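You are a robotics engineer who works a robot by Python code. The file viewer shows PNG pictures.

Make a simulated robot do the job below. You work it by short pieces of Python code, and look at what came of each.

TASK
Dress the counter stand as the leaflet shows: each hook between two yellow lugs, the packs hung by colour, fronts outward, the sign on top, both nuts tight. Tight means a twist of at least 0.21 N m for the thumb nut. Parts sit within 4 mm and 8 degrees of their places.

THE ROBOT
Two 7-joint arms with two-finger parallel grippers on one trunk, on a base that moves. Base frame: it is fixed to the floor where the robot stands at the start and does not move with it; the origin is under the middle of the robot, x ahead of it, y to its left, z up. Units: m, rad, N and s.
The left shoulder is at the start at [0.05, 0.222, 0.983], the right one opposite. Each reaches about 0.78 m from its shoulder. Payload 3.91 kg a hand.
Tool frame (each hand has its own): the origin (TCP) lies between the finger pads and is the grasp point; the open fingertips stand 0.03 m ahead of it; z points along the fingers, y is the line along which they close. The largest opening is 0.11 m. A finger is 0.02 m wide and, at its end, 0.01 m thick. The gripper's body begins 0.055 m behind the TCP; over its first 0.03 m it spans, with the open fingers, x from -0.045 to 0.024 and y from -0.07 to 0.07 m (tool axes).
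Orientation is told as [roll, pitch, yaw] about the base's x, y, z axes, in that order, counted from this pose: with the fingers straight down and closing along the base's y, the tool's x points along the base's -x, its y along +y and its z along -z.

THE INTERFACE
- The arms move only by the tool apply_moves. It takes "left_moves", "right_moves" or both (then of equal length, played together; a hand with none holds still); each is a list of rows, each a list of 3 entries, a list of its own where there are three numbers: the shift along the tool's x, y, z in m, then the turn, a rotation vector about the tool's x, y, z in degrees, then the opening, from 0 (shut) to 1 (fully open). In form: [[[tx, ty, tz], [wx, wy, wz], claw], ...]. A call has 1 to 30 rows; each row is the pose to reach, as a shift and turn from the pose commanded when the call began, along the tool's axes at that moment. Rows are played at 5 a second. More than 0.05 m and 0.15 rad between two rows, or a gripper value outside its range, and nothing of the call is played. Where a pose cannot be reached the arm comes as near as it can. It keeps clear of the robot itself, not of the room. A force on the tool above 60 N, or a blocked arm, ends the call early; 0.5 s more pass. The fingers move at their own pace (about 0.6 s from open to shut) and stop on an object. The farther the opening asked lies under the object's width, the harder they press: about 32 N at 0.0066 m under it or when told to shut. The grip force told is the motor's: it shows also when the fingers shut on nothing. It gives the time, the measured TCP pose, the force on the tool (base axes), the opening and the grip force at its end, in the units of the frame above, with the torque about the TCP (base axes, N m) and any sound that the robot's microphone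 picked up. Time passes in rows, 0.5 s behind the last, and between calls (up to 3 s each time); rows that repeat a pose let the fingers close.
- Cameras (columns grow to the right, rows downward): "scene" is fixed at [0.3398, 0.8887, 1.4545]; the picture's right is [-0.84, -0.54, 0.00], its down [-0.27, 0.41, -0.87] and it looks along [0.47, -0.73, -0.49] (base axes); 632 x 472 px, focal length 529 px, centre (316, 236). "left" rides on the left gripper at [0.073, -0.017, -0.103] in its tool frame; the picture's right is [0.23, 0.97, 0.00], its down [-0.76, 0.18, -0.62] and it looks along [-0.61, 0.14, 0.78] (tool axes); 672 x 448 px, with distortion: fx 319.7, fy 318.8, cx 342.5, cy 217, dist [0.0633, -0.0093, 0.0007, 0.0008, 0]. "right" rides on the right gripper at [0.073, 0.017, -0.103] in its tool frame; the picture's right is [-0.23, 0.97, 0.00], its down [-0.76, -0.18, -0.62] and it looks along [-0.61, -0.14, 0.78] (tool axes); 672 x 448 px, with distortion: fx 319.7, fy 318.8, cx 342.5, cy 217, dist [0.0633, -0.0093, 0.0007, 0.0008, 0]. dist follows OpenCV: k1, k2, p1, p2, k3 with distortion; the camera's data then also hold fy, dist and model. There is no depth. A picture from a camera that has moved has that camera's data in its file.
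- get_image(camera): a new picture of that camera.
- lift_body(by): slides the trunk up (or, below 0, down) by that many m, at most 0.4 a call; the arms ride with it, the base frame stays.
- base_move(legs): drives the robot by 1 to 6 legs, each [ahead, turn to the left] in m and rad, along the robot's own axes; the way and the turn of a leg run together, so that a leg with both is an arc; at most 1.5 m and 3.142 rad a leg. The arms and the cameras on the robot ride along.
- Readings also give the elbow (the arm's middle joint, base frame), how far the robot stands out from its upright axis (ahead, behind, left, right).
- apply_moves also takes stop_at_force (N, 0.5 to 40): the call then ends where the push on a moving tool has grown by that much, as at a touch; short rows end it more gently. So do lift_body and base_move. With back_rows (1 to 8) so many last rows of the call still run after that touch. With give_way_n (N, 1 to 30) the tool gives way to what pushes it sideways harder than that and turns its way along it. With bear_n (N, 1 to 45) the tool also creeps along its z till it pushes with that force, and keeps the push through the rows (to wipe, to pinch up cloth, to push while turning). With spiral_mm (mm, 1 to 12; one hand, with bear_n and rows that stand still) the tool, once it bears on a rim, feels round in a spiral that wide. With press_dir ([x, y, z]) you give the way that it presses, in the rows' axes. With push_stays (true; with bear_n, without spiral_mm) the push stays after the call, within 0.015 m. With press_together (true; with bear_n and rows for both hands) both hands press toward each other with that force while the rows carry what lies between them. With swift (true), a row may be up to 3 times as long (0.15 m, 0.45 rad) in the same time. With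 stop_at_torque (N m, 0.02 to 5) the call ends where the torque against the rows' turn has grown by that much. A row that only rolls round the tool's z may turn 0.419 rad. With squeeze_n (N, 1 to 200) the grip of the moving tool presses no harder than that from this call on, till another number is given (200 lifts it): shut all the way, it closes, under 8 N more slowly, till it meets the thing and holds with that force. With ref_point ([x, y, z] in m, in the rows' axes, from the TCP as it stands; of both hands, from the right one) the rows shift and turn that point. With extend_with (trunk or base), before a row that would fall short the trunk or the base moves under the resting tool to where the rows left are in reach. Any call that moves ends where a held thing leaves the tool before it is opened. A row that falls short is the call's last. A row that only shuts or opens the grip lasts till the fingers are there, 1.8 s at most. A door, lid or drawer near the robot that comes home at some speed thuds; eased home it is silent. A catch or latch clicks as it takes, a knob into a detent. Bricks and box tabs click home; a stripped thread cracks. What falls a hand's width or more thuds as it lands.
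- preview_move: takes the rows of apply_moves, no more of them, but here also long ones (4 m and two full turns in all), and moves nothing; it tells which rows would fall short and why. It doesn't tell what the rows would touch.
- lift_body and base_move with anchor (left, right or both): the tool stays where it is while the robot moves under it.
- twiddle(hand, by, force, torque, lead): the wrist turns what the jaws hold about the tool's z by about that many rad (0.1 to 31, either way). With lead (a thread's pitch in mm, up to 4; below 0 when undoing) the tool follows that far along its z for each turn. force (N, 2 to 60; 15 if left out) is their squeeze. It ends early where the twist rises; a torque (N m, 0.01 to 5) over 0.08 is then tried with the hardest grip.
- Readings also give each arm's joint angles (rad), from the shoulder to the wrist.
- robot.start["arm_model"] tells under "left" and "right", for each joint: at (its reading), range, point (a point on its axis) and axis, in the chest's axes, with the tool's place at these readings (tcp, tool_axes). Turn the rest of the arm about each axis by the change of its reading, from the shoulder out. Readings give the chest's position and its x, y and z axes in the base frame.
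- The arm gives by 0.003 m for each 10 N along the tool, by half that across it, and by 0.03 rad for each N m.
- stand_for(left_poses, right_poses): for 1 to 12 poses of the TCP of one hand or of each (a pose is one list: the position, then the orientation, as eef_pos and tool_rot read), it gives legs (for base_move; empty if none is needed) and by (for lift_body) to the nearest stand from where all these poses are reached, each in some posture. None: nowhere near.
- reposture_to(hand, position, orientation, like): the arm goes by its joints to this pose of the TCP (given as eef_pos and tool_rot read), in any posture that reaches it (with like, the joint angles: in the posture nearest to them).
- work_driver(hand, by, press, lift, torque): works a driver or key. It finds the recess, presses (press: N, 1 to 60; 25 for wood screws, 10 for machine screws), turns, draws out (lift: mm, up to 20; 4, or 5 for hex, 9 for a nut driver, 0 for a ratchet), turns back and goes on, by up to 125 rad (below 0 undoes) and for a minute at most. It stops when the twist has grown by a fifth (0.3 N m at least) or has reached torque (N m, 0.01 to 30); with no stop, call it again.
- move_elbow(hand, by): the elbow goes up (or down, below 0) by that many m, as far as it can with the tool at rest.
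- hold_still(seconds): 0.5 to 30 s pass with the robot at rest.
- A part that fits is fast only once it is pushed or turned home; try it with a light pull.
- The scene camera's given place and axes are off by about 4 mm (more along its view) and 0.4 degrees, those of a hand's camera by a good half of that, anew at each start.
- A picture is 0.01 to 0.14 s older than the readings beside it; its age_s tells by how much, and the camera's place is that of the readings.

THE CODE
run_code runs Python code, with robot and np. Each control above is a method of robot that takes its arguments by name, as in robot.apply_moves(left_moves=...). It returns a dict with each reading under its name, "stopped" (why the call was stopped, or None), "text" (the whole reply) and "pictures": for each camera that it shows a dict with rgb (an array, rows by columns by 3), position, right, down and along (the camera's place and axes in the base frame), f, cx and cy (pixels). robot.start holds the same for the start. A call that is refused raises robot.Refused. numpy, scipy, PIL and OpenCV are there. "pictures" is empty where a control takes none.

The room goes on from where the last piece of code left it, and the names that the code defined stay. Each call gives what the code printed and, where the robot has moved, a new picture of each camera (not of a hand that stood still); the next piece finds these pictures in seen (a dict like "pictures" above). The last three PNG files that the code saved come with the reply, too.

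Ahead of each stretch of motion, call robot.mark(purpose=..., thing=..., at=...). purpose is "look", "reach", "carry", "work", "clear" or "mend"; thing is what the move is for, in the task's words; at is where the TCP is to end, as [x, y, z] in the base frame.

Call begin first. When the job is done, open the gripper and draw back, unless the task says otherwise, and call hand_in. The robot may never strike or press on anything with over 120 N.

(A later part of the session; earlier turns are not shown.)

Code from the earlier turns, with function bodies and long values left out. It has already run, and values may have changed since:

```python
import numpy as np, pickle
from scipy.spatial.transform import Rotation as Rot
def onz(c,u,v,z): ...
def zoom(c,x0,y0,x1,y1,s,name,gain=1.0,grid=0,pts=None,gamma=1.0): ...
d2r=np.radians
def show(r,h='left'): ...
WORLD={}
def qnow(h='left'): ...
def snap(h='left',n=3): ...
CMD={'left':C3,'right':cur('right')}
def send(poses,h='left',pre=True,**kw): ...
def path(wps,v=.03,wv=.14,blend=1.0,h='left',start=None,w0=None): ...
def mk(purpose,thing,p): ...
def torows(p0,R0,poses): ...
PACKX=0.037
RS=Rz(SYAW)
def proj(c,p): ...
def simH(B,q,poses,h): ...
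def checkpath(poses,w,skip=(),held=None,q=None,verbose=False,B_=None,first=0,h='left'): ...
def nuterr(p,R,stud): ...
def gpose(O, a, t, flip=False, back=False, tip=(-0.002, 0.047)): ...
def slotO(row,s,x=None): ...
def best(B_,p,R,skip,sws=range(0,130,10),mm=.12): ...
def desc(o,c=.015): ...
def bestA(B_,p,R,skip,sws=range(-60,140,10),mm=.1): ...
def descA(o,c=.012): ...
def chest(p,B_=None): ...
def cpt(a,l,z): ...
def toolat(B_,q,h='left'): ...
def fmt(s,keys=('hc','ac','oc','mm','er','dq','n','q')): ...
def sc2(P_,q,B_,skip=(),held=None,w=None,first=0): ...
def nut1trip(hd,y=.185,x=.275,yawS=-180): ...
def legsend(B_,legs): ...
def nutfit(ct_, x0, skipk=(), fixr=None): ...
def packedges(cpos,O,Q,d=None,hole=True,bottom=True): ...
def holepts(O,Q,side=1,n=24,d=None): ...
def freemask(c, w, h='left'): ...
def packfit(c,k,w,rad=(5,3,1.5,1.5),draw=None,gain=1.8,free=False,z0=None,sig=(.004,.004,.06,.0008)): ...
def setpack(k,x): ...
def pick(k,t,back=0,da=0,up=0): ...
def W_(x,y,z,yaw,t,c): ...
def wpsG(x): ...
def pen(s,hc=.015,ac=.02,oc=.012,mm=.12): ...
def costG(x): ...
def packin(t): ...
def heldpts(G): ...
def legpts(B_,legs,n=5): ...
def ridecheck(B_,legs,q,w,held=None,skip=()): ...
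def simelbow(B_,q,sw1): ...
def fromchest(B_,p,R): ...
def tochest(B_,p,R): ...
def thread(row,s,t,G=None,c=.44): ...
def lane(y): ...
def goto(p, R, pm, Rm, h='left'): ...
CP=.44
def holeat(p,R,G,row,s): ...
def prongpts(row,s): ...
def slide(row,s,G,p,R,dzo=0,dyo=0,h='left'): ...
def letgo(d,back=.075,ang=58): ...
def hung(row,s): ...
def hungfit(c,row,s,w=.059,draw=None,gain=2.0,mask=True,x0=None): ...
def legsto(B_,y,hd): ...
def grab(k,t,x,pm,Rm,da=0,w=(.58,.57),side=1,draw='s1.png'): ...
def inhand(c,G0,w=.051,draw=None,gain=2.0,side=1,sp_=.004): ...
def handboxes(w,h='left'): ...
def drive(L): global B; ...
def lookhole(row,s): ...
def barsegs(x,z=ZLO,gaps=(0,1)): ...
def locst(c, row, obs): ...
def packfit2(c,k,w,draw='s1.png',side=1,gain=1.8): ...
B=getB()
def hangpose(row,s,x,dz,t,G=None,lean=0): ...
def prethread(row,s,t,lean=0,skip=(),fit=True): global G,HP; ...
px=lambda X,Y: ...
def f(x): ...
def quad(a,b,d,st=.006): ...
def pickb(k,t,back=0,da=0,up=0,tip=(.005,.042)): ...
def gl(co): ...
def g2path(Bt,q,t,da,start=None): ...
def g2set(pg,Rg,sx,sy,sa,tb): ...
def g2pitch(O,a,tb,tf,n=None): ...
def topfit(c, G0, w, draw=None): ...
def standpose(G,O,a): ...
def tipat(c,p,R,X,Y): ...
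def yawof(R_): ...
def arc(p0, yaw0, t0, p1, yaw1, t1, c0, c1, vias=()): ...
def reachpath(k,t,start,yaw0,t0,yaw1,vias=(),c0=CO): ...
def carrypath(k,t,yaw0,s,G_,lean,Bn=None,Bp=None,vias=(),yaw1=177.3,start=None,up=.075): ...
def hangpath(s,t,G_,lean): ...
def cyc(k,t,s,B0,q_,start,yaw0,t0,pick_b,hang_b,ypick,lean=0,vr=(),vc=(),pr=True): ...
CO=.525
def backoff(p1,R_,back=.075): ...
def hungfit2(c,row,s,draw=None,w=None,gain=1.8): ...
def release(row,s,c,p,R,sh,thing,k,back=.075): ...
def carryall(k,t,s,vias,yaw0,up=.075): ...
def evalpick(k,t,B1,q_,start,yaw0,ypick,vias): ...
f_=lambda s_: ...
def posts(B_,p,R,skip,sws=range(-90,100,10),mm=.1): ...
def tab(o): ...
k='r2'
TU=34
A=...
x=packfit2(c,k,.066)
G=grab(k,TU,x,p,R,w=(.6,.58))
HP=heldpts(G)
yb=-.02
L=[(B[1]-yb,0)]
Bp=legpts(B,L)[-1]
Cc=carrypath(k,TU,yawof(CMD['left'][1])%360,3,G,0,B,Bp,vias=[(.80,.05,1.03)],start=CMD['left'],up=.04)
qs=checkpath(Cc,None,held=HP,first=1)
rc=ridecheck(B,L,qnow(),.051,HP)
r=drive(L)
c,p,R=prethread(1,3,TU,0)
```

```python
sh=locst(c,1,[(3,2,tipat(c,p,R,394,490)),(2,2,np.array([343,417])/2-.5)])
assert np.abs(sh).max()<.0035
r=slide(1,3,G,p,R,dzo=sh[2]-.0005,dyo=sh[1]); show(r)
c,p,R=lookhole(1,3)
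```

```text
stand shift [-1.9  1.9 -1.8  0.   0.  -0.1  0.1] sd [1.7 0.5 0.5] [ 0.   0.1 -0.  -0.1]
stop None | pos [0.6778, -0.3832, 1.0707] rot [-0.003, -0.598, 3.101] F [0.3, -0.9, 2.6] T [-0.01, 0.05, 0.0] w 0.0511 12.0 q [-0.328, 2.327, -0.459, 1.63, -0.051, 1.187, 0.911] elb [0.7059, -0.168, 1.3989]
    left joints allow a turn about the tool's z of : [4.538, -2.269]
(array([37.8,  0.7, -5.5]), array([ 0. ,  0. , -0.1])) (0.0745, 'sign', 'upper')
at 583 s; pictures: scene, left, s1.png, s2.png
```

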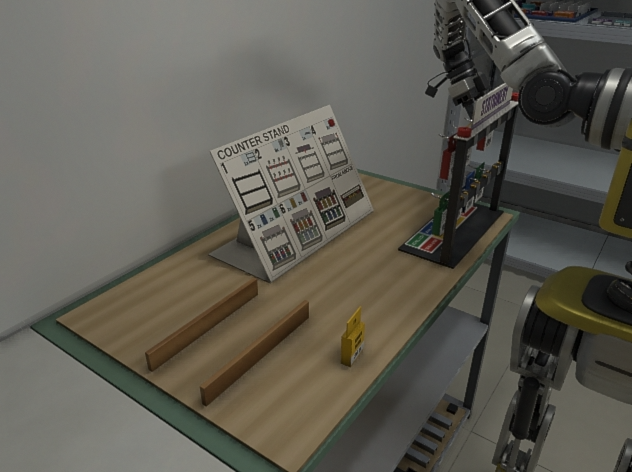

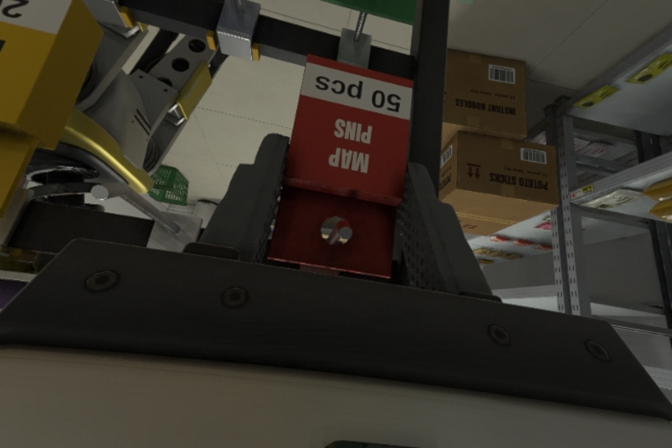

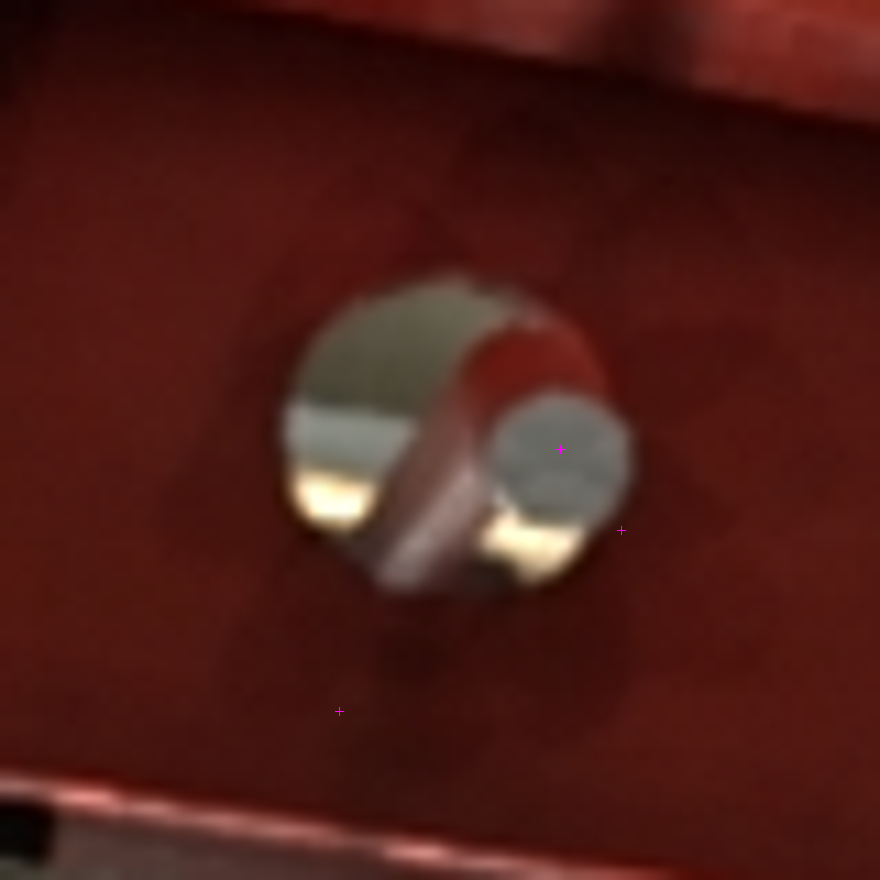

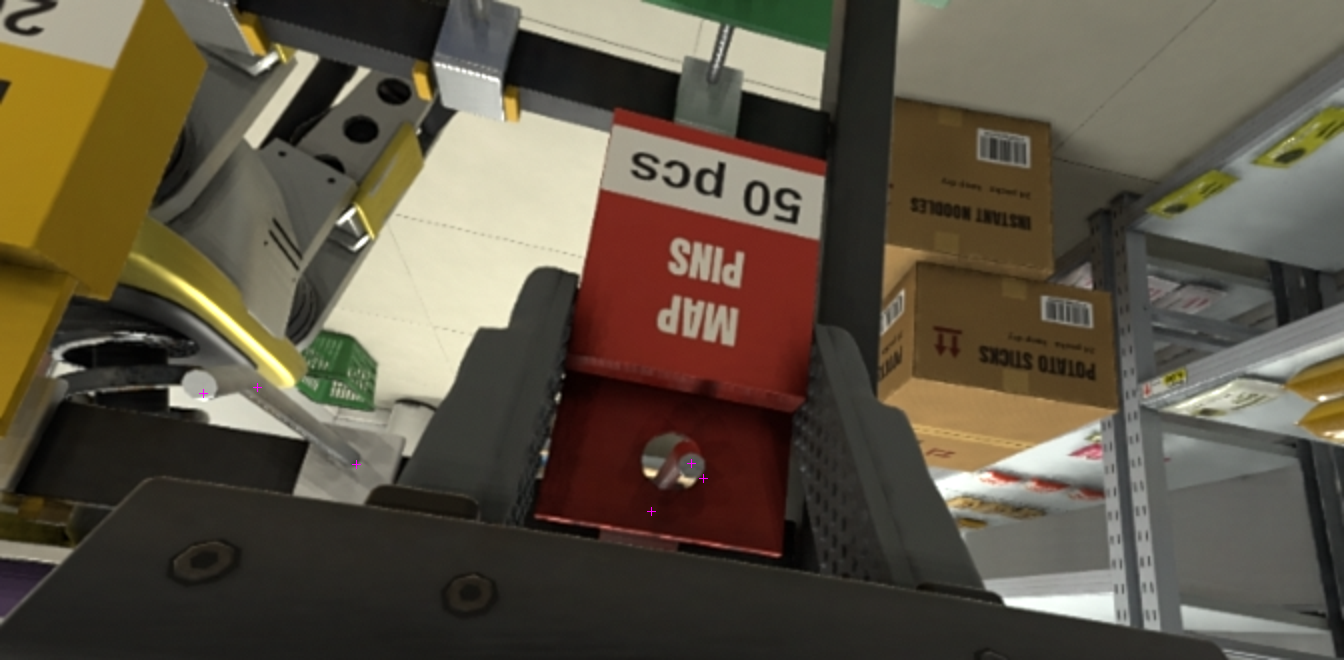

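```python
sh=locst(c,1,[(3,2,tipat(c,p,R,560,462)),(2,2,np.array([199,385])/2-.5),(2,0,np.array([353,462])/2-.5)])
assert np.abs(sh).max()<.003
def release(row,s,c,p,R,sh,thing,k,back=.075,dz=None):
    e,_=holeat(p,R,G,row,s); e=e/1000-sh
    d=np.array([np.clip(PACKX-.0005-e[0],-.002,.002),np.clip(-e[1],-.001,.001),np.clip(-.004-e[2],-.002,0) if dz is None else dz]); print('rel hole',np.round(e*1000,1),'step',np.round(d*1000,1))
    p0,R_=CMD['left']; p1=p0+RS@d; P_=[(p1,R_,CP),(p1,R_,CO)]+backoff(p1,R_,back)
    checkpath(P_,None,skip=('P'+k,)); mk('clear',thing,P_[-1][0]); r=send(P_); show(r); WORLD['P'+k]=hung(row,s)
    c,p,R=snap('left',6); hungfit2(c,row,s,draw='s1.png'); zoom(c,0,0,672,448,2,'s2.png',gain=1.8,pts=proj(c,np.vstack([prongpts(row,i) for i in range(4)])))
    return c,p,R
c,p,R=release(1,3,c,p,R,sh,'red pack','r2',back=.08,dz=.001)
```

```text
stand shift [ 0.   1.5 -1.2 -0.  -0.  -0.5  0.6] sd [0.8 0.5 0.2] [-0.2  1.6  0.  -0.5  0.2 -1.6]
rel hole [37.8 -0.8 -4.3] step [-1.3  0.8  1. ]
rows 6 hand (0.0182, 'frame', 'tip+', 1) arm (0.0618, 'sign', 'upper', 5) held (9,) margin 0.23 short 0.000 end sw 28 [-0.41  2.23 -0.46  1.3  -0.08  1.42  0.83]
stop None | pos [0.7579, -0.3854, 1.0809] rot [-0.003, -0.601, 3.1] F [1.0, 0.2, -0.3] T [-0.01, -0.04, -0.01] w 0.0582 0.1 q [-0.412, 2.234, -0.468, 1.304, -0.073, 1.421, 0.813] elb [0.7249, -0.1752, 1.3696]
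    left joints allow a turn about the tool's z of : [4.363, -2.443]
hung 1 3 mm [1.5 0.2 1.1] deg [ 0.5 -0.4  0.1] 0.15 263
at 584 s; pictures: scene, left, s1.png, s2.png
```

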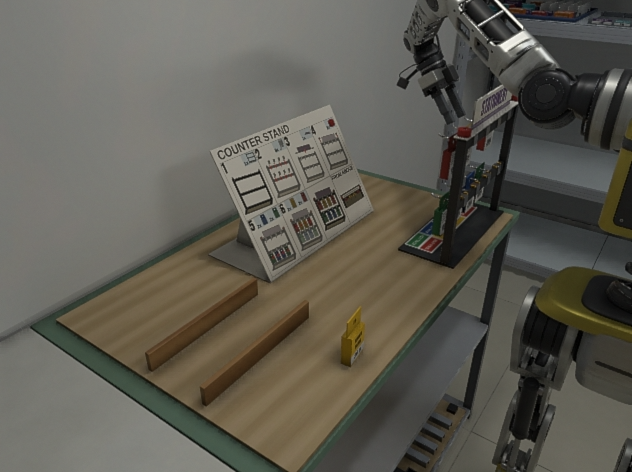

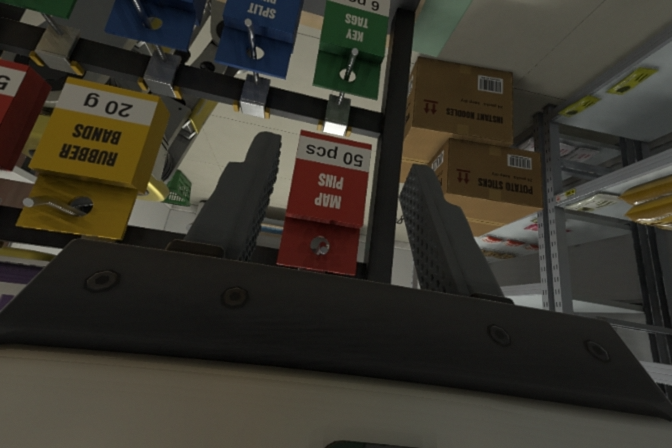

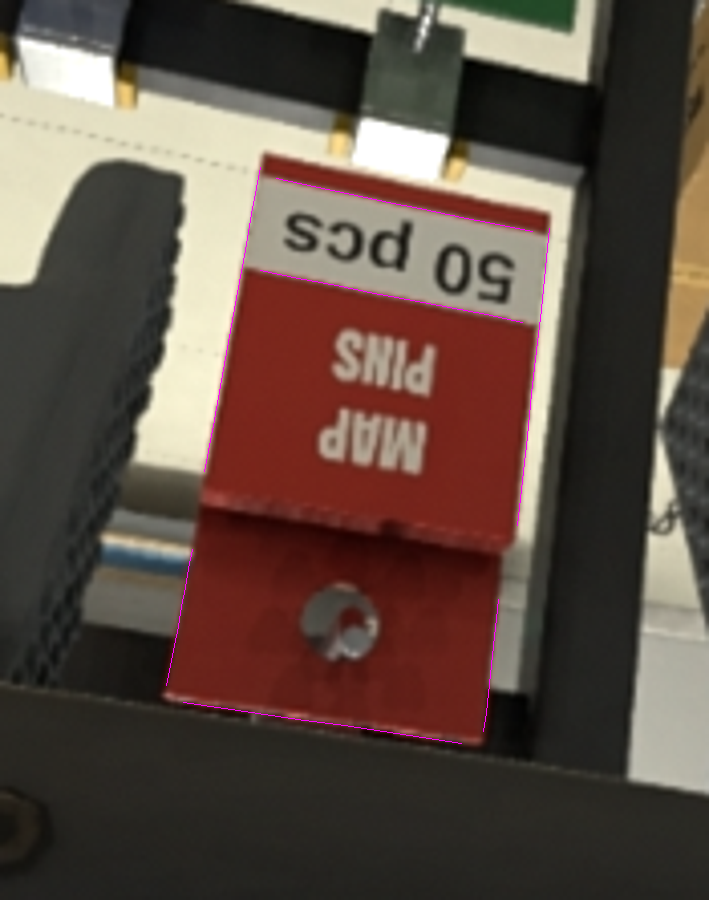

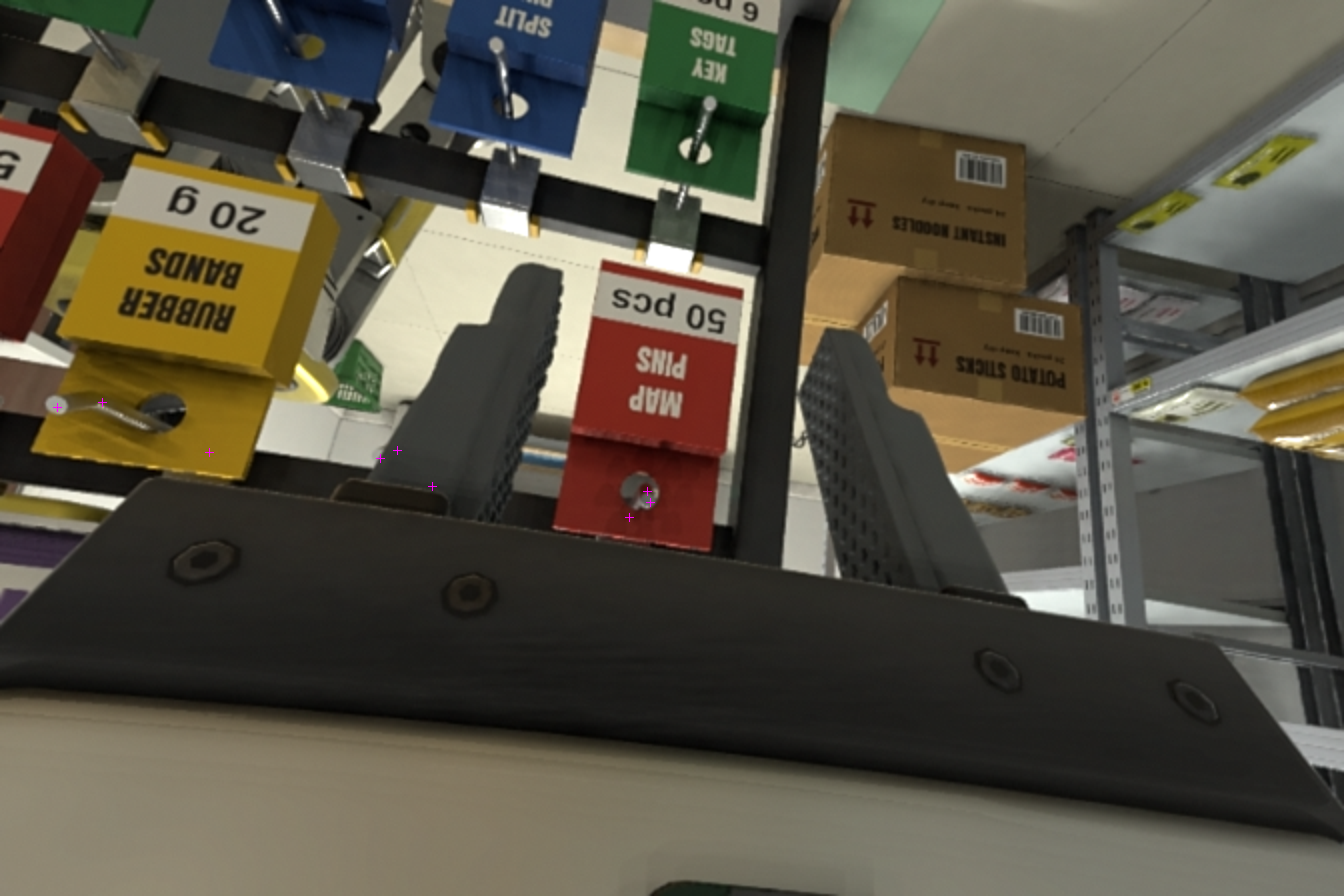

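```python
def jrows(B_,qa,qb,c0,c1,v=.036,wv=.145,dqm=.22,endp=None):
    N=200; qs_=[qa+(qb-qa)*u for u in np.linspace(0,1,N+1)]; ps=[toolat(B_,q) for q in qs_]; T=[0]
    for i in range(N): T.append(T[-1]+max(np.linalg.norm(ps[i+1][0]-ps[i][0])/v,Rot.from_matrix(ps[i][1].T@ps[i+1][1]).magnitude()/wv,np.abs(qs_[i+1]-qs_[i]).max()/dqm))
    n=int(np.ceil(T[-1])); us=np.interp(np.linspace(0,T[-1],n+1)[1:],T,np.linspace(0,1,N+1))
    return [(*toolat(B_,qa+(qb-qa)*u),c0+(c1-c0)*u) for u in us]
k='y2'; q_=qnow(); cands=[]
for hd in(-42,-48,-54):
    L=[(0,d2r(hd)-B[2])]; B1,*rest=ridecheck(B,L,q_,CO*.11); print(hd,rest)
    for t in(16,22):
        pa,Ra=pick(k,t,.055)
        for m_,sw,a_,qb in posts(B1,pa+[0,0,.012],Ra,(),sws=(-30,-15,0,15),mm=.06):
            if qb[4]<0: continue
            A=jrows(B1,q_,qb,CO,.6); Af=A+path([(*pick(k,t),.6)],v=.02,start=A[-1][:2],w0=.6)
            s1=sc2(A,q_,B1,first=0); s2=sc2(Af[len(A):],s1['q'],B1,skip=('Py2',),first=0)
            print('  ',t,sw,m_,f_(s1),np.round(s1['q'],1),'| mm%.2f er%.3f'%(s2['mm'],s2['er']))
```

```text
-42 [(0.0689, 'leaf', 'cam'), (0.0735, 'sign', 'upper'), (9,)]
-48 [(0.0688, 'leaf', 'cam'), (0.0737, 'sign', 'upper'), (9,)]
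-54 [(0.0688, 'leaf', 'cam'), (0.0738, 'sign', 'upper'), (9,)]
   16 -30 0.07 hc0.010 ac0.129 oc1.000 mm0.07 er0.000 dq0.24 n19 [ 0.2  2.4 -2.   2.4  2.1  0.4  0.1] | mm0.10 er0.000
   16 -15 0.07 hc0.019 ac0.135 oc1.000 mm0.00 er0.000 dq0.91 n19 [ 0.5  2.6 -2.1  2.4 -0.3 -0.2  2.3] | mm0.07 er0.000
   16 0 0.07 hc0.020 ac0.142 oc1.000 mm0.00 er0.000 dq1.00 n20 [ 0.5  2.6 -2.1  2.4 -0.4 -0.2  2.4] | mm0.08 er0.000
at 584 s; pictures: none, as the robot has not moved
```

```python
print('box foot',onz(c,418,57,0),onz(c,513,72,0))
for yb in(-.07,-.11,-.15):
  for hd in(-80,-70,-60,-50,-40):
    B1=legpts(B,legsto(B,yb,hd))[-1]; pa,Ra=pick('y2',16,.055)
    print(yb,hd,'  app',tab(posts(B1,pa+[0,0,.01],Ra,('Py2',))),'| s2',tab(posts(B1,*hangpose(1,2,PACKX,0,16,None,2),())))
```

```text
box foot [-0.224 -0.717  0.   ] [-0.201  -1.1365  0.    ]
-0.07 -80   app - | s2 sw40..90 m0.45@60 [ 0.1  2.1 -0.3  2.1 -0.8  1.2  1.5]
-0.07 -70   app sw-70..-70 m0.12@-70 [-0.3  1.7 -2.4  2.1  1.8  1.4  0.7] | s2 sw40..90 m0.56@70 [-0.6  2.   0.5  1.9 -0.9  1.3  1.7]
-0.07 -60   app sw-60..-10 m0.30@-60 [-0.7  2.  -1.9  2.2  1.8  1.2  0.6] | s2 sw50..90 m0.55@80 [ 2.   1.  -1.9  1.8 -1.1  1.5  1.7]
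-0.07 -50   app sw-50..0 m0.20@-50 [-0.8  2.2 -1.6  2.3  1.9  1.   0.6] | s2 -
-0.07 -40   app sw-40..20 m0.14@-30 [-0.6  2.4 -1.4  2.4  1.9  0.7  0.5] | s2 -
-0.11 -80   app - | s2 sw40..80 m0.35@60 [ 0.3  2.1 -0.5  2.2 -0.8  1.2  1.5]
-0.11 -70   app - | s2 sw40..90 m0.46@60 [-0.2  2.1  0.1  2.1 -0.8  1.2  1.5]
-0.11 -60   app sw-70..-30 m0.45@-60 [-0.5  1.9 -2.1  2.1  1.8  1.2  0.7] | s2 sw50..90 m0.54@80 [ 2.1  1.1 -2.   1.9 -1.1  1.4  1.7]
-0.11 -50   app sw-60..0 m0.34@-50 [-0.7  2.1 -1.7  2.2  1.8  1.   0.7] | s2 sw60..60 m0.14@60 [-0.9  2.4  0.8  1.7 -0.8  1.3  1.5]
-0.11 -40   app sw-50..20 m0.23@-20 [-0.3  2.3 -1.6  2.3  1.7  0.6  0.6] | s2 -
-0.15 -80   app - | s2 sw40..70 m0.26@60 [ 0.5  2.2 -0.7  2.2 -0.9  1.2  1.4]
-0.15 -70   app - | s2 sw40..80 m0.36@60 [ 0.1  2.1 -0.2  2.2 -0.8  1.2  1.5]
-0.15 -60   app sw-70..-60 m0.35@-70 [-0.8  1.8 -1.9  1.9  1.8  1.3  0.8] | s2 sw40..90 m0.49@70 [-0.6  2.   0.6  2.  -1.   1.3  1.6]
-0.15 -50   app sw-60..0 m0.48@-50 [-0.6  2.1 -1.8  2.   1.7  1.   0.7] | s2 sw50..90 m0.54@80 [ 2.   1.  -1.9  1.9 -1.1  1.5  1.7]
-0.15 -40   app sw-50..20 m0.29@-40 [-0.7  2.3 -1.5  2.1  1.7  0.9  0.7] | s2 -
at 584 s; pictures: none, as the robot has not moved
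```

```python
def jrows2(B_,qs_k,c0,c1,v=.036,wv=.145,dqm=.2):
    from scipy.interpolate import PchipInterpolator
    N=240; K=np.array(qs_k); uk=np.concatenate([[0],np.cumsum(np.linalg.norm(np.diff(K,axis=0),axis=1))]); uk/=uk[-1]
    F=PchipInterpolator(uk,K); qs_=F(np.linspace(0,1,N+1)); ps=[toolat(B_,q) for q in qs_]; T=[0]
    for i in range(N): T.append(T[-1]+max(np.linalg.norm(ps[i+1][0]-ps[i][0])/v,Rot.from_matrix(ps[i][1].T@ps[i+1][1]).magnitude()/wv,np.abs(qs_[i+1]-qs_[i]).max()/dqm))
    n=int(np.ceil(T[-1])); us=np.interp(np.linspace(0,T[-1],n+1)[1:],T,np.linspace(0,1,N+1))
    return [(*toolat(B_,F(u)),c0+(c1-c0)*u) for u in us]
cands=[]
for yb,hd in((-.10,-42),(-.10,-48),(-.13,-44)):
    L=legsto(B,yb,hd); B1,*rest=ridecheck(B,L,q_,CO*.11); print(yb,hd,rest)
    for t in(16,22):
        pa,Ra=pick(k,t,.06)
        for m_,sw,a_,qb in posts(B1,pa+[0,0,.012],Ra,(),sws=(-45,-30,-15),mm=.1):
            if qb[4]<0: continue
            for bump in(0,.35):
                qm=(q_+qb)/2; qm[5]+=bump
                A=jrows2(B1,[q_,qm,qb],CO,.6); Af=A+path([(*pick(k,t),.6)],v=.02,start=A[-1][:2],w0=.6)
                s1=sc2(A,q_,B1,first=0); s2=sc2(Af[len(A):],s1['q'],B1,skip=('Py2',),first=0)
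                if s1['mm']>.04 and s1['dq']<.4: print('  ',t,sw,bump,f_(s1),np.round(s1['q'],1),'| mm%.2f er%.3f'%(s2['mm'],s2['er'])); cands.append((yb,hd,t,sw,bump,B1,A,s2['q']))
```

```text
-0.1 -42 [(0.0424, 'Ha3', 'tip-'), (0.0527, 'sign', 'upper'), (9,)]
   16 -45 0 hc0.007 ac0.146 oc1.000 mm0.13 er0.000 dq0.39 n18 [ 0.3  2.4 -1.8  2.3  1.7  0.1  0.3] | mm0.22 er0.000
   16 -45 0.35 hc0.011 ac0.147 oc1.000 mm0.20 er0.000 dq0.14 n20 [-0.1  2.4 -1.7  2.3  1.7  0.5  0.5] | mm0.26 er0.000
   16 -30 0 hc0.013 ac0.159 oc1.000 mm0.07 er0.000 dq0.20 n17 [ 0.5  2.5 -1.9  2.3  1.2 -0.1  0.8] | mm0.10 er0.000
   16 -30 0.35 hc0.016 ac0.159 oc1.000 mm0.17 er0.000 dq0.15 n19 [ 0.   2.4 -1.8  2.3  1.7  0.3  0.5] | mm0.25 er0.000
   16 -15 0 hc0.020 ac0.164 oc1.000 mm0.08 er0.000 dq0.11 n17 [ 0.5  2.5 -1.9  2.3  1.1 -0.   0.9] | mm0.12 er0.000
   16 -15 0.35 hc0.022 ac0.164 oc1.000 mm0.13 er0.000 dq0.21 n19 [ 0.3  2.4 -1.8  2.3  1.7  0.2  0.4] | mm0.22 er0.000
   22 -45 0 hc0.006 ac0.133 oc1.000 mm0.19 er0.000 dq0.20 n18 [ 0.1  2.4 -1.9  2.3  1.9  0.5  0.2] | mm0.23 er0.000
   22 -45 0.35 hc0.010 ac0.133 oc1.000 mm0.19 er0.000 dq0.12 n21 [-0.2  2.3 -1.8  2.3  1.9  0.7  0.3] | mm0.23 er0.000
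   22 -30 0 hc0.011 ac0.151 oc1.000 mm0.14 er0.000 dq0.26 n18 [ 0.3  2.4 -2.   2.3  1.9  0.3  0.1] | mm0.23 er0.000
   22 -30 0.35 hc0.015 ac0.152 oc1.000 mm0.19 er0.000 dq0.12 n20 [ 0.   2.3 -1.9  2.3  1.9  0.6  0.3] | mm0.23 er0.000
   22 -15 0.35 hc0.021 ac0.164 oc1.000 mm0.17 er0.000 dq0.13 n19 [ 0.2  2.4 -1.9  2.3  1.9  0.4  0.2] | mm0.23 er0.000
-0.1 -48 [(0.0424, 'Ha3', 'tip-'), (0.0527, 'sign', 'upper'), (9,)]
   16 -45 0 hc0.007 ac0.135 oc1.000 mm0.19 er0.000 dq0.16 n18 [ 0.1  2.4 -2.   2.2  1.6  0.4  0.6] | mm0.25 er0.000
   16 -45 0.35 hc0.011 ac0.132 oc1.000 mm0.27 er0.000 dq0.10 n21 [-0.2  2.3 -1.9  2.2  1.7  0.7  0.6] | mm0.30 er0.000
   16 -30 0 hc0.014 ac0.141 oc1.000 mm0.08 er0.000 dq0.13 n18 [ 0.4  2.5 -2.1  2.2  1.4  0.2  0.6] | mm0.01 er0.000
   16 -30 0.35 hc0.017 ac0.142 oc1.000 mm0.22 er0.000 dq0.11 n20 [ 0.   2.3 -2.   2.2  1.6  0.5  0.6] | mm0.28 er0.000
   16 -15 0.35 hc0.023 ac0.147 oc1.000 mm0.14 er0.000 dq0.13 n19 [ 0.3  2.4 -2.   2.2  1.5  0.3  0.6] | mm0.19 er0.000
   22 -45 0 hc0.005 ac0.133 oc1.000 mm0.24 er0.000 dq0.13 n19 [ 0.1  2.3 -2.1  2.3  1.8  0.7  0.3] | mm0.27 er0.000
   22 -45 0.35 hc0.010 ac0.132 oc1.000 mm0.24 er0.000 dq0.11 n21 [-0.2  2.2 -2.   2.3  1.8  0.8  0.4] | mm0.27 er0.000
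   22 -30 0 hc0.011 ac0.141 oc1.000 mm0.13 er0.000 dq0.19 n18 [ 0.4  2.4 -2.2  2.3  1.7  0.4  0.2] | mm0.20 er0.000
   22 -30 0.35 hc0.016 ac0.142 oc1.000 mm0.24 er0.000 dq0.12 n20 [ 0.   2.3 -2.1  2.3  1.8  0.7  0.3] | mm0.27 er0.000
   22 -15 0.35 hc0.022 ac0.148 oc1.000 mm0.15 er0.000 dq0.13 n20 [ 0.3  2.4 -2.2  2.3  1.7  0.4  0.3] | mm0.22 er0.000
-0.13 -44 [(0.0424, 'Ha3', 'tip-'), (0.0511, 'sign', 'upper'), (9,)]
   16 -45 0 hc0.007 ac0.146 oc1.000 mm0.20 er0.000 dq0.13 n18 [ 0.1  2.4 -1.9  2.2  1.4  0.4  0.7] | mm0.25 er0.000
   16 -45 0.35 hc0.011 ac0.146 oc1.000 mm0.26 er0.000 dq0.10 n20 [-0.2  2.3 -1.8  2.2  1.6  0.6  0.7] | mm0.32 er0.000
   16 -30 0 hc0.013 ac0.152 oc1.000 mm0.15 er0.000 dq0.11 n17 [ 0.3  2.4 -2.   2.2  1.2  0.2  0.8] | mm0.18 er0.000
   16 -30 0.35 hc0.016 ac0.152 oc1.000 mm0.23 er0.000 dq0.11 n19 [ 0.   2.3 -1.9  2.2  1.5  0.5  0.7] | mm0.28 er0.000
   16 -15 0 hc0.021 ac0.153 oc1.000 mm0.12 er0.000 dq0.11 n17 [ 0.4  2.4 -2.   2.2  1.1  0.2  1. ] | mm0.15 er0.000
   16 -15 0.35 hc0.021 ac0.152 oc1.000 mm0.18 er0.000 dq0.12 n19 [ 0.2  2.4 -1.9  2.2  1.4  0.3  0.7] | mm0.22 er0.000
   22 -45 0 hc0.005 ac0.134 oc1.000 mm0.25 er0.000 dq0.15 n18 [ 0.1  2.3 -2.   2.2  1.7  0.6  0.4] | mm0.31 er0.000
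   22 -45 0.35 hc0.010 ac0.134 oc1.000 mm0.31 er0.000 dq0.11 n21 [-0.2  2.2 -1.9  2.2  1.7  0.8  0.5] | mm0.34 er0.000
   22 -30 0 hc0.011 ac0.152 oc1.000 mm0.13 er0.000 dq0.17 n17 [ 0.4  2.4 -2.1  2.2  1.6  0.3  0.4] | mm0.19 er0.000
   22 -30 0.35 hc0.015 ac0.152 oc1.000 mm0.26 er0.000 dq0.12 n20 [ 0.   2.3 -2.   2.2  1.7  0.6  0.4] | mm0.32 er0.000
   22 -15 0.35 hc0.021 ac0.153 oc1.000 mm0.18 er0.000 dq0.13 n19 [ 0.3  2.4 -2.1  2.2  1.6  0.4  0.4] | mm0.24 er0.000
at 584 s; pictures: none, as the robot has not moved
```

```python
TU=20; L1=legsto(B,-.10,-46); B1=legpts(B,L1)[-1]
def y2reach(B1,q_):
    pa,Ra=pick(k,TU,.06); o=[a for a in posts(B1,pa+[0,0,.012],Ra,(),sws=(-20,),mm=.1) if a[3][4]>0]; qb=o[0][3]; qm=(q_+qb)/2; qm[5]+=.4
    return jrows2(B1,[q_,qm,qb],CO,.6)
A=y2reach(B1,q_); qs=checkpath(A+path([(*pick(k,TU),.6)],v=.02,start=A[-1][:2],w0=.6),None,q=q_,B_=B1,verbose=True)
def y2carry(B1,qg,st,G_,hd,sw,bump=.3):
    L2=[(0,d2r(hd)-B1[2])]; B2=legpts(B1,L2)[-1]
    lift=path([(st[0]+[.004,0,.045],st[1],CP)],v=.023,start=st,w0=CP); ql=simH(B1,qg,lift,'left')[-1]
    pM,RM=hangpose(1,2,.13,.008,TU,G_,0); o=[a for a in posts(B2,pM,RM,(),sws=(sw,),mm=.05) if a[3][5]>0 and abs(a[3][4])<1.5 and a[3][0]<1.2]
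    if not o: return None
    qb=o[0][3]; qm=(ql+qb)/2; qm[5]+=bump
    return L2,B2,lift+jrows2(B1,[ql,qm,qb],CP,CP)
G_=packin(TU); H_=heldpts(G_)
for hd in(-70,-78,-86):
    for sw in(35,50):
        o=y2carry(B1,qs[-1],pick(k,TU),G_,hd,sw)
        if o is None: print(hd,sw,'-'); continue
        L2,B2,Cc=o; s2=sc2(Cc,qs[-1],B1,skip=('Py2',),held=H_,first=1); rc=ridecheck(B1,L2,s2['q'],.051,H_,skip=('Py2',)); s3=sc2(hangpath(2,TU,G_,0),s2['q'],B2,skip=('Py2',),first=0)
        print(hd,sw,f_(s2),[a[:2] for a in rc[1:]],f_(s3),np.round(s3['q'],2))
```

```text
0 [0.843 0.006 1.073] [-0.34  2.19 -0.54  1.38 -0.02  1.42  0.84] sw29 (0.1184, 'leaf', 'cam') (0.1505, 'leaf', 'fore') (9,)
1 [0.824 0.008 1.069] [-0.25  2.16 -0.64  1.45  0.05  1.41  0.87] sw30 (0.1334, 'leaf', 'cam') (0.1515, 'leaf', 'fore') (9,)
2 [0.81  0.011 1.066] [-0.16  2.14 -0.76  1.51  0.14  1.39  0.88] sw29 (0.1499, 'leaf', 'cam') (0.1584, 'leaf', 'fore') (9,)
3 [0.799 0.014 1.065] [-0.08  2.14 -0.88  1.58  0.23  1.37  0.88] sw28 (0.1488, 'sign', 'tip-') (0.1639, 'nutL', 'upper') (9,)
4 [0.791 0.019 1.064] [-0.01  2.15 -1.01  1.64  0.33  1.34  0.86] sw26 (0.1427, 'sign', 'tip-') (0.164, 'nutL', 'upper') (9,)
5 [0.786 0.024 1.064] [ 0.05  2.16 -1.12  1.7   0.44  1.31  0.84] sw24 (0.1399, 'sign', 'tip-') (0.164, 'nutL', 'upper') (9,)
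6 [0.782 0.032 1.064] [ 0.1   2.18 -1.23  1.76  0.55  1.28  0.82] sw22 (0.1406, 'sign', 'tip-') (0.164, 'nutL', 'upper') (9,)
7 [0.781 0.042 1.063] [ 0.15  2.2  -1.33  1.81  0.65  1.25  0.79] sw20 (0.1428, 'Py2', 'cam') (0.164, 'nutL', 'upper') (9,)
8 [0.781 0.054 1.058] [ 0.18  2.22 -1.43  1.87  0.75  1.21  0.75] sw18 (0.131, 'Py2', 'cam') (0.164, 'nutL', 'upper') (9,)
9 [0.781 0.069 1.051] [ 0.21  2.25 -1.51  1.91  0.85  1.15  0.72] sw15 (0.1207, 'Py2', 'cam') (0.164, 'nutL', 'upper') (9,)
10 [0.781 0.087 1.041] [ 0.23  2.27 -1.58  1.96  0.94  1.08  0.68] sw13 (0.1084, 'Py2', 'cam') (0.164, 'nutL', 'upper') (9,)
11 [0.778 0.106 1.03 ] [ 0.24  2.29 -1.64  2.    1.02  1.01  0.65] sw11 (0.0954, 'Py2', 'cam') (0.164, 'nutL', 'upper') (9,)
12 [0.772 0.127 1.018] [ 0.24  2.31 -1.7   2.04  1.11  0.94  0.61] sw9 (0.0858, 'Py2', 'cam') (0.164, 'nutL', 'upper') (9,)
13 [0.763 0.149 1.005] [ 0.25  2.32 -1.76  2.08  1.19  0.87  0.58] sw6 (0.0821, 'Py2', 'cam') (0.164, 'nutL', 'upper') (9,)
14 [0.75  0.17  0.994] [ 0.24  2.34 -1.81  2.12  1.28  0.79  0.54] sw4 (0.086, 'Py2', 'cam') (0.164, 'nutL', 'upper') (9,)
15 [0.734 0.192 0.982] [ 0.24  2.35 -1.85  2.15  1.37  0.72  0.5 ] sw2 (0.0968, 'Py2', 'cam') (0.164, 'nutL', 'upper') (9,)
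16 [0.714 0.212 0.972] [ 0.23  2.36 -1.9   2.18  1.46  0.65  0.46] sw-1 (0.0738, 'Py2', 'tip+') (0.164, 'nutL', 'upper') (9,)
17 [0.691 0.231 0.964] [ 0.21  2.37 -1.94  2.22  1.55  0.58  0.42] sw-3 (0.0455, 'Py2', 'tip+') (0.164, 'nutL', 'upper') (9,)
18 [0.665 0.247 0.957] [ 0.18  2.37 -1.98  2.25  1.65  0.52  0.38] sw-6 (0.0202, 'Py2', 'tip+') (0.164, 'nutL', 'upper') (9,)
19 [0.636 0.261 0.952] [ 0.14  2.37 -2.01  2.28  1.75  0.48  0.35] sw-10 (0.025, 'Py2', 'tip+') (0.164, 'nutL', 'upper') (9,)
20 [0.641 0.261 0.935] [ 0.15  2.3  -2.    2.25  1.84  0.48  0.28] sw-10 (0.0093, 'Py2', 'tip+') (0.164, 'nutL', 'upper') (9,)
21 [0.646 0.261 0.918] [ 0.16  2.23 -1.98  2.22  1.92  0.5   0.22] sw-11 (0.007, 'Py2', 'tip+') (0.1606, 'Py2', 'fore') (9,)
22 [0.651 0.261 0.901] [ 0.16  2.16 -1.97  2.18  1.99  0.51  0.18] sw-11 (0.007, 'Py2', 'tip+') (0.1429, 'Py2', 'fore') (9,)
23 [0.656 0.261 0.883] [ 0.16  2.1  -1.96  2.14  2.04  0.52  0.14] sw-12 (0.007, 'Py2', 'tip+') (0.1252, 'Py2', 'fore') (9,)
rows 24 hand (0.007, 'Py2', 'tip+', 21) arm (0.1252, 'Py2', 'fore', 23) held (9,) margin 0.19 short 0.000 end sw -12 [ 0.16  2.1  -1.96  2.14  2.04  0.52  0.14]
-70 35 hc0.081 ac0.160 oc0.040 mm0.01 er0.000 dq0.14 n24 [(0.0566, 'Ha2'), (0.0911, 'sign'), (0.0489, 'Ha2')] hc0.006 ac0.086 oc1.000 mm0.00 er0.000 dq0.08 n6 [-0.32  2.56 -0.18  2.   -0.27  0.94  1.03]
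-70 50 hc0.056 ac0.160 oc0.032 mm0.04 er0.000 dq0.11 n25 [(0.0566, 'Ha2'), (0.0905, 'sign'), (0.0489, 'Ha2')] hc0.006 ac0.086 oc1.000 mm0.00 er0.000 dq0.08 n6 [-0.32  2.57 -0.18  2.   -0.26  0.94  1.03]
-78 35 hc0.080 ac0.164 oc0.039 mm0.00 er0.000 dq0.12 n24 [(0.0566, 'Ha2'), (0.0837, 'sign'), (0.0489, 'Ha2')] hc0.006 ac0.085 oc1.000 mm0.00 er0.000 dq0.08 n6 [-0.14  2.56 -0.46  2.09 -0.25  0.91  0.95]
-78 50 hc0.073 ac0.164 oc0.035 mm0.06 er0.000 dq0.11 n25 [(0.0566, 'Ha2'), (0.0821, 'sign'), (0.0489, 'Ha2')] hc0.006 ac0.085 oc1.000 mm0.00 er0.000 dq0.08 n6 [-0.14  2.56 -0.46  2.09 -0.25  0.91  0.95]
-86 35 hc0.082 ac0.164 oc0.041 mm0.01 er0.000 dq0.15 n23 [(0.0566, 'Ha2'), (0.0821, 'sign'), (0.0489, 'Ha2')] hc0.006 ac0.083 oc1.000 mm0.00 er0.000 dq0.09 n6 [ 0.05  2.57 -0.74  2.17 -0.29  0.91  0.92]
-86 50 hc0.078 ac0.164 oc0.038 mm0.02 er0.000 dq0.11 n24 [(0.0566, 'Ha2'), (0.0816, 'sign'), (0.0489, 'Ha2')] hc0.006 ac0.083 oc1.000 mm0.00 er0.000 dq0.09 n6 [ 0.05  2.57 -0.74  2.17 -0.29  0.91  0.92]
at 584 s; pictures: none, as the robot has not moved
```

```python
TU=23
# the robot's own preview of the reach, told in today's chest frame
A=y2reach(B1,q_); Af=A+path([(*pick(k,TU),.6)],v=.02,start=A[-1][:2],w0=.6)
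Am=[(*fromchest(B,*tochest(B1,p_,R_)),w_) for p_,R_,w_ in Af]
txt=robot.preview_move(left_moves=torows(*CMD['left'],Am))['text']; print(txt); assert 'every row is in reach' in txt
mk('reach','yellow pack',pick(k,TU)[0])
r=drive(L1); assert not r['stopped']
A=y2reach(B,qnow()); pa,Ra=pick(k,TU,.06); A[-1]=(pa+[0,0,.012],Ra,.6)
checkpath(A,None); s_=sc2(A,qnow(),B); assert s_['hc']>.014 and s_['ac']>.04 and s_['er']<.002
r=send(A); show(r)
c,p,R=snap('left',6); x=packfit2(c,k,.066)
```

```text
every row is in reach
left cmd vs read (array([ 1.2,  3.8, -2.2]), array([-3.6,  3.4, -4.4]))
right cmd vs read (array([ 0.8,  2.8, -1.7]), array([ 1. , -0.2,  0.9]))
None [ 0.263 -0.102 -0.807  1.214] -46.2 587.6
rows 20 hand (0.02, 'Py2', 'tip+', 18) arm (0.1507, 'leaf', 'fore', 0) held (9,) margin 0.21 short 0.000 end sw -12 [ 0.17  2.34 -2.08  2.29  1.79  0.57  0.27]
stop None | pos [0.6305, 0.2622, 0.9479] rot [-0.005, -0.399, -0.005] F [-0.3, 0.3, -0.2] T [0.02, 0.02, 0.01] w 0.0655 0.1 q [0.169, 2.339, -2.082, 2.286, 1.785, 0.572, 0.267] elb [0.5933, 0.2074, 1.4007]
    left joints allow a turn about the tool's z of : [3.316, -3.142]
y2 [-1.1  1.4 60.3 -0.5] {'n': 255, 'rms': 0.37, 'per': [(0, 41, -0.03), (1, 20, 0.26), (2, 40, 0.09), (3, 20, -0.26), (4, 43, 0.07), (5, 36, -0.82), (6, 55, 0.18)]}
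at 592 s; pictures: scene, right, left, s1.png
```

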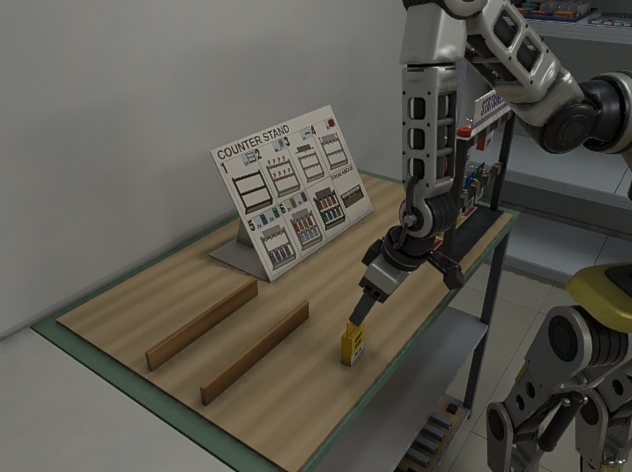

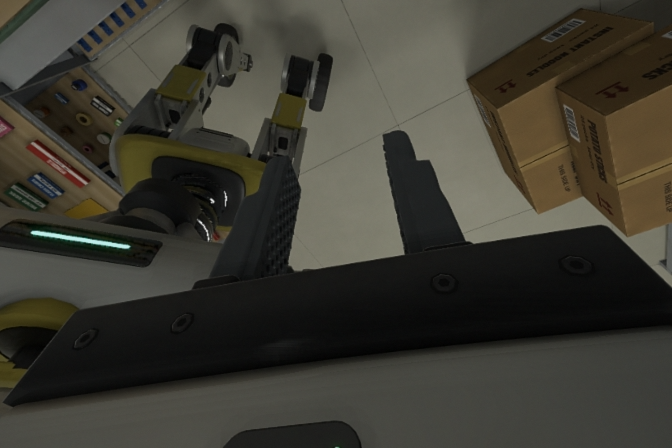

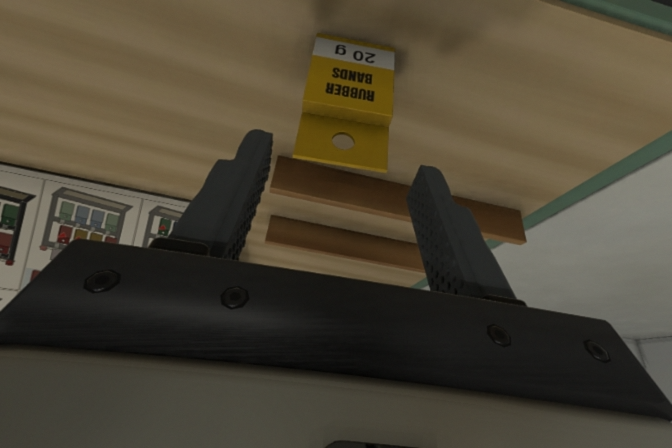

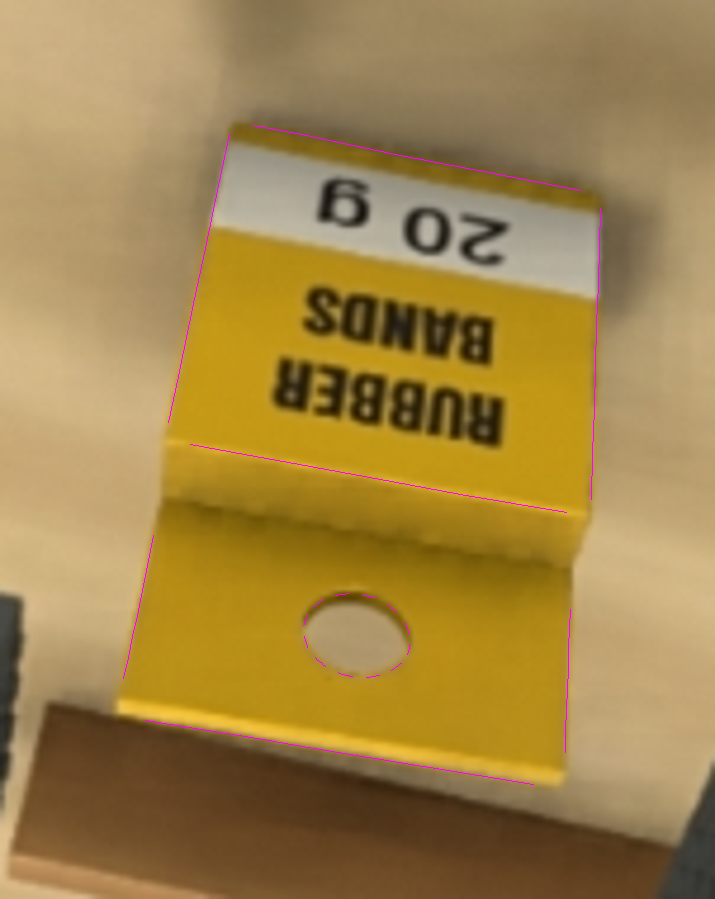

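```python
G=grab(k,TU,x,p,R,w=(.6,.58)); HP=heldpts(G)
opts={}
for hd in(-70,-78):
    for sw in(35,50):
        L2,B2,Cc=y2carry(B,qnow(),CMD['left'],G,hd,sw); s2=sc2(Cc,qnow(),B,held=HP,first=1); rc=ridecheck(B,L2,s2['q'],.051,HP); Hh=hangpath(2,TU,G,0); s3=sc2(Hh,s2['q'],B2,first=0)
        Hm=[(*fromchest(B,*tochest(B2,p_,R_)),w_) for p_,R_,w_ in Hh[1::2]]
        print(hd,sw,f_(s2),[a[:2] for a in rc[1:]],f_(s3),np.round(s3['q'],2),robot.preview_move(left_moves=torows(*CMD['left'],(Cc+Hm)))['text'][:200]); opts[hd,sw]=(L2,B2,Cc)
```

```text
rows 5 hand (0.1075, 'raila', 'tip-', 4) arm (0.1621, 'nutL', 'upper', 0) held (9,) margin 0.24 short 0.000 end sw -13 [ 0.19  2.09 -2.01  2.16  2.13  0.61  0.09]
stop None | pos [0.6551, 0.2626, 0.8816] rot [0.001, -0.403, 0.055] F [0.2, -0.5, 0.3] T [0.01, 0.0, 0.0] w 0.0515 12.9 q [0.19, 2.08, -2.016, 2.157, 2.122, 0.611, 0.099] elb [0.627, 0.2278, 1.3396]
    left joints allow a turn about the tool's z of : [3.316, -3.84]
in hand [ 0.8  0.4  0.6  2.8 -4.  -2.6 -0.3  0.1 -0.2] 0.34 306
-70 35 hc0.083 ac0.157 oc0.043 mm0.01 er0.000 dq0.11 n25 [(0.0565, 'Ha2'), (0.0882, 'sign'), (0.0489, 'Ha2')] hc0.006 ac0.091 oc1.000 mm0.00 er0.000 dq0.09 n6 [-0.34  2.56 -0.21  1.98 -0.19  0.97  0.95] every row is in reach
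-70 50 hc0.053 ac0.158 oc0.029 mm0.12 er0.000 dq0.11 n26 [(0.0565, 'Ha2'), (0.0857, 'sign'), (0.0489, 'Ha2')] hc0.006 ac0.089 oc1.000 mm0.02 er0.000 dq0.09 n6 [-0.33  2.54 -0.2   1.98 -0.22  0.97  0.98] every row is in reach
-78 35 hc0.083 ac0.161 oc0.043 mm0.02 er0.000 dq0.11 n24 [(0.0565, 'Ha2'), (0.081, 'sign'), (0.0489, 'Ha2')] hc0.006 ac0.083 oc1.000 mm0.00 er0.000 dq0.09 n6 [-0.17  2.57 -0.49  2.07 -0.17  0.94  0.87] every row is in reach
-78 50 hc0.068 ac0.162 oc0.038 mm0.14 er0.000 dq0.11 n25 [(0.0565, 'Ha2'), (0.0775, 'sign'), (0.0489, 'Ha2')] hc0.006 ac0.080 oc1.000 mm0.02 er0.000 dq0.09 n6 [-0.15  2.54 -0.48  2.07 -0.2   0.95  0.9 ] every row is in reach
at 594 s; pictures: scene, left, s1.png
```

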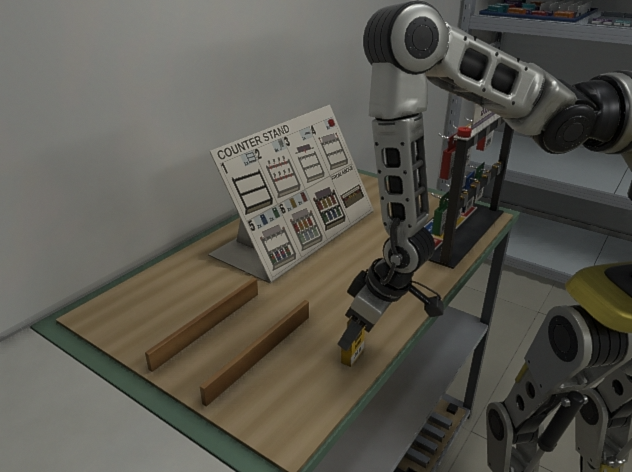

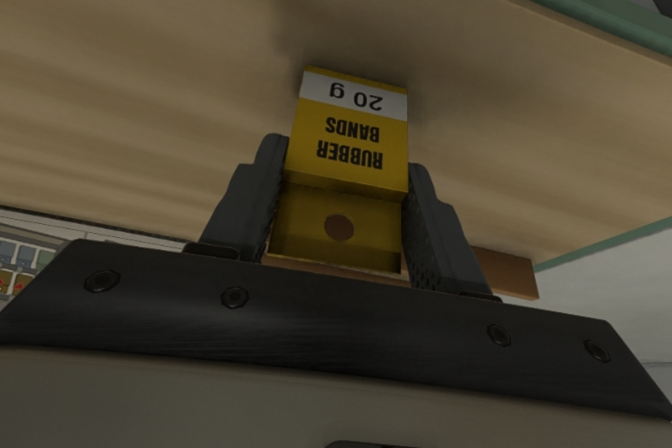

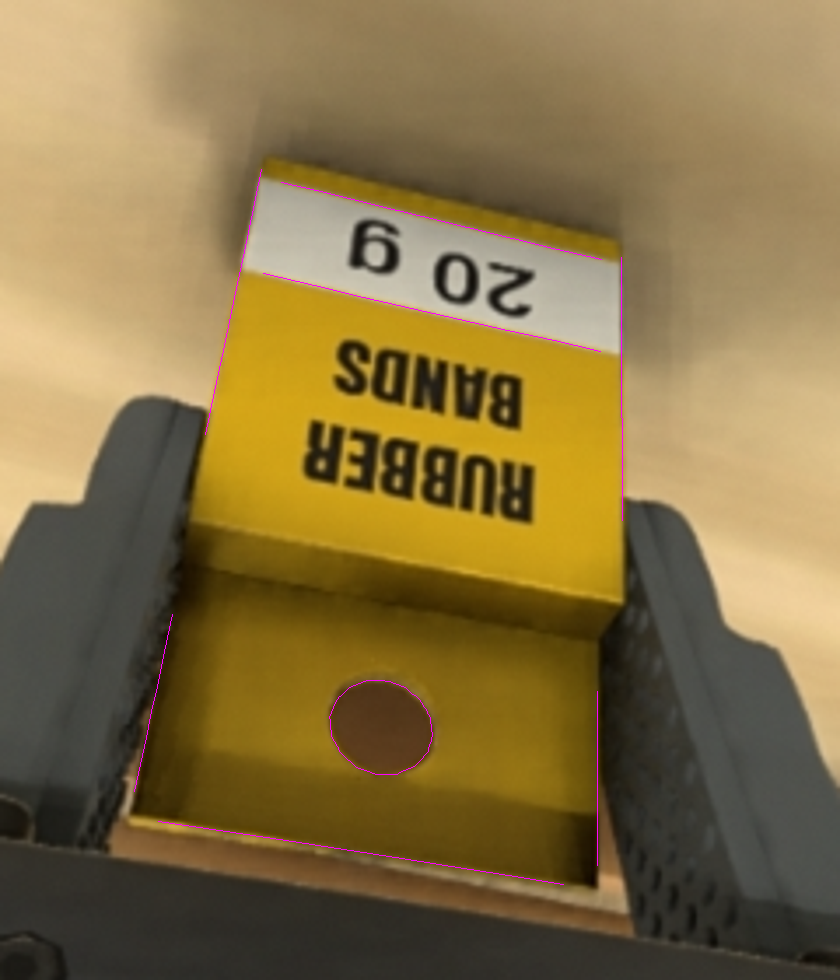

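```python
L2,B2,Cc=y2carry(B,qnow(),CMD['left'],G,-75,42); checkpath(Cc,None,held=HP,first=1)
mk('carry','yellow pack',hangpose(1,2,PACKX,-.003,TU,G,0)[0])
r=send(Cc); show(r)
rc=ridecheck(B,L2,qnow(),.051,HP); print(rc)
assert not r['stopped'] and rc[1][0]>.03 and rc[2][0]>.04 and rc[3][0]>.025
r=drive(L2); assert not r['stopped']
c,p,R=prethread(1,2,TU,0)
```

```text
rows 25 hand (0.0759, 'frame', 'tip-', 17) arm (0.1606, 'nutL', 'upper', 24) held (0.0397, 'raila', 4) margin 0.07 short 0.000 end sw 22 [-0.34  2.49 -0.46  1.69 -0.15  1.17  0.72]
stop None | pos [0.8038, -0.0437, 1.0834] rot [0.001, -0.407, -2.685] F [0.1, 1.1, -0.2] T [-0.04, 0.0, 0.01] w 0.0515 12.2 q [-0.239, 2.325, -0.354, 1.696, -0.384, 1.213, 0.915] elb [0.6644, 0.1251, 1.4013]
    left joints allow a turn about the tool's z of : [4.538, -2.269]
((np.float64(0.2626), np.float64(-0.1018), np.float64(-1.3089969389957472), 1.2145), (0.0554, 'Ha2', 'tip+'), (0.0767, 'sign', 'upper'), (0.0472, 'Ha2'))
left cmd vs read (array([-1. ,  4. , -1.9]), array([1.1, 3.6, 0.3]))
right cmd vs read (array([-0.2,  2.6, -1.5]), array([ 0.5,  1. , -1. ]))
None [ 0.263 -0.102 -1.3    1.215] -74.5 602.0
in hand [ 0.1  0.   0.2  0.4 -0.1  0.9 -0.3 -0.2 -0.4] 0.28 308
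rows 3 hand (0.0251, 'Ha2', 'fin-', 2) arm (0.0803, 'sign', 'upper', 0) held (0.0124, 'Ha2', 2) margin 0.19 short 0.000 end sw 35 [-0.21  2.38 -0.33  1.84 -0.37  1.12  0.99]
stop None | pos [0.7209, -0.3133, 1.0805] rot [0.003, -0.41, 3.1] F [0.2, 0.1, 0.5] T [0.01, 0.01, 0.0] w 0.0515 12.1 q [-0.192, 2.33, -0.302, 1.852, -0.424, 1.138, 1.045] elb [0.7166, -0.0822, 1.409]
    left joints allow a turn about the tool's z of : [4.712, -2.094]
(array([84. ,  0.3,  3.4]), array([0.1, 0.3, 0.2])) (0.0805, 'sign', 'upper')
at 603 s; pictures: scene, right, left, s1.png, s2.png
```

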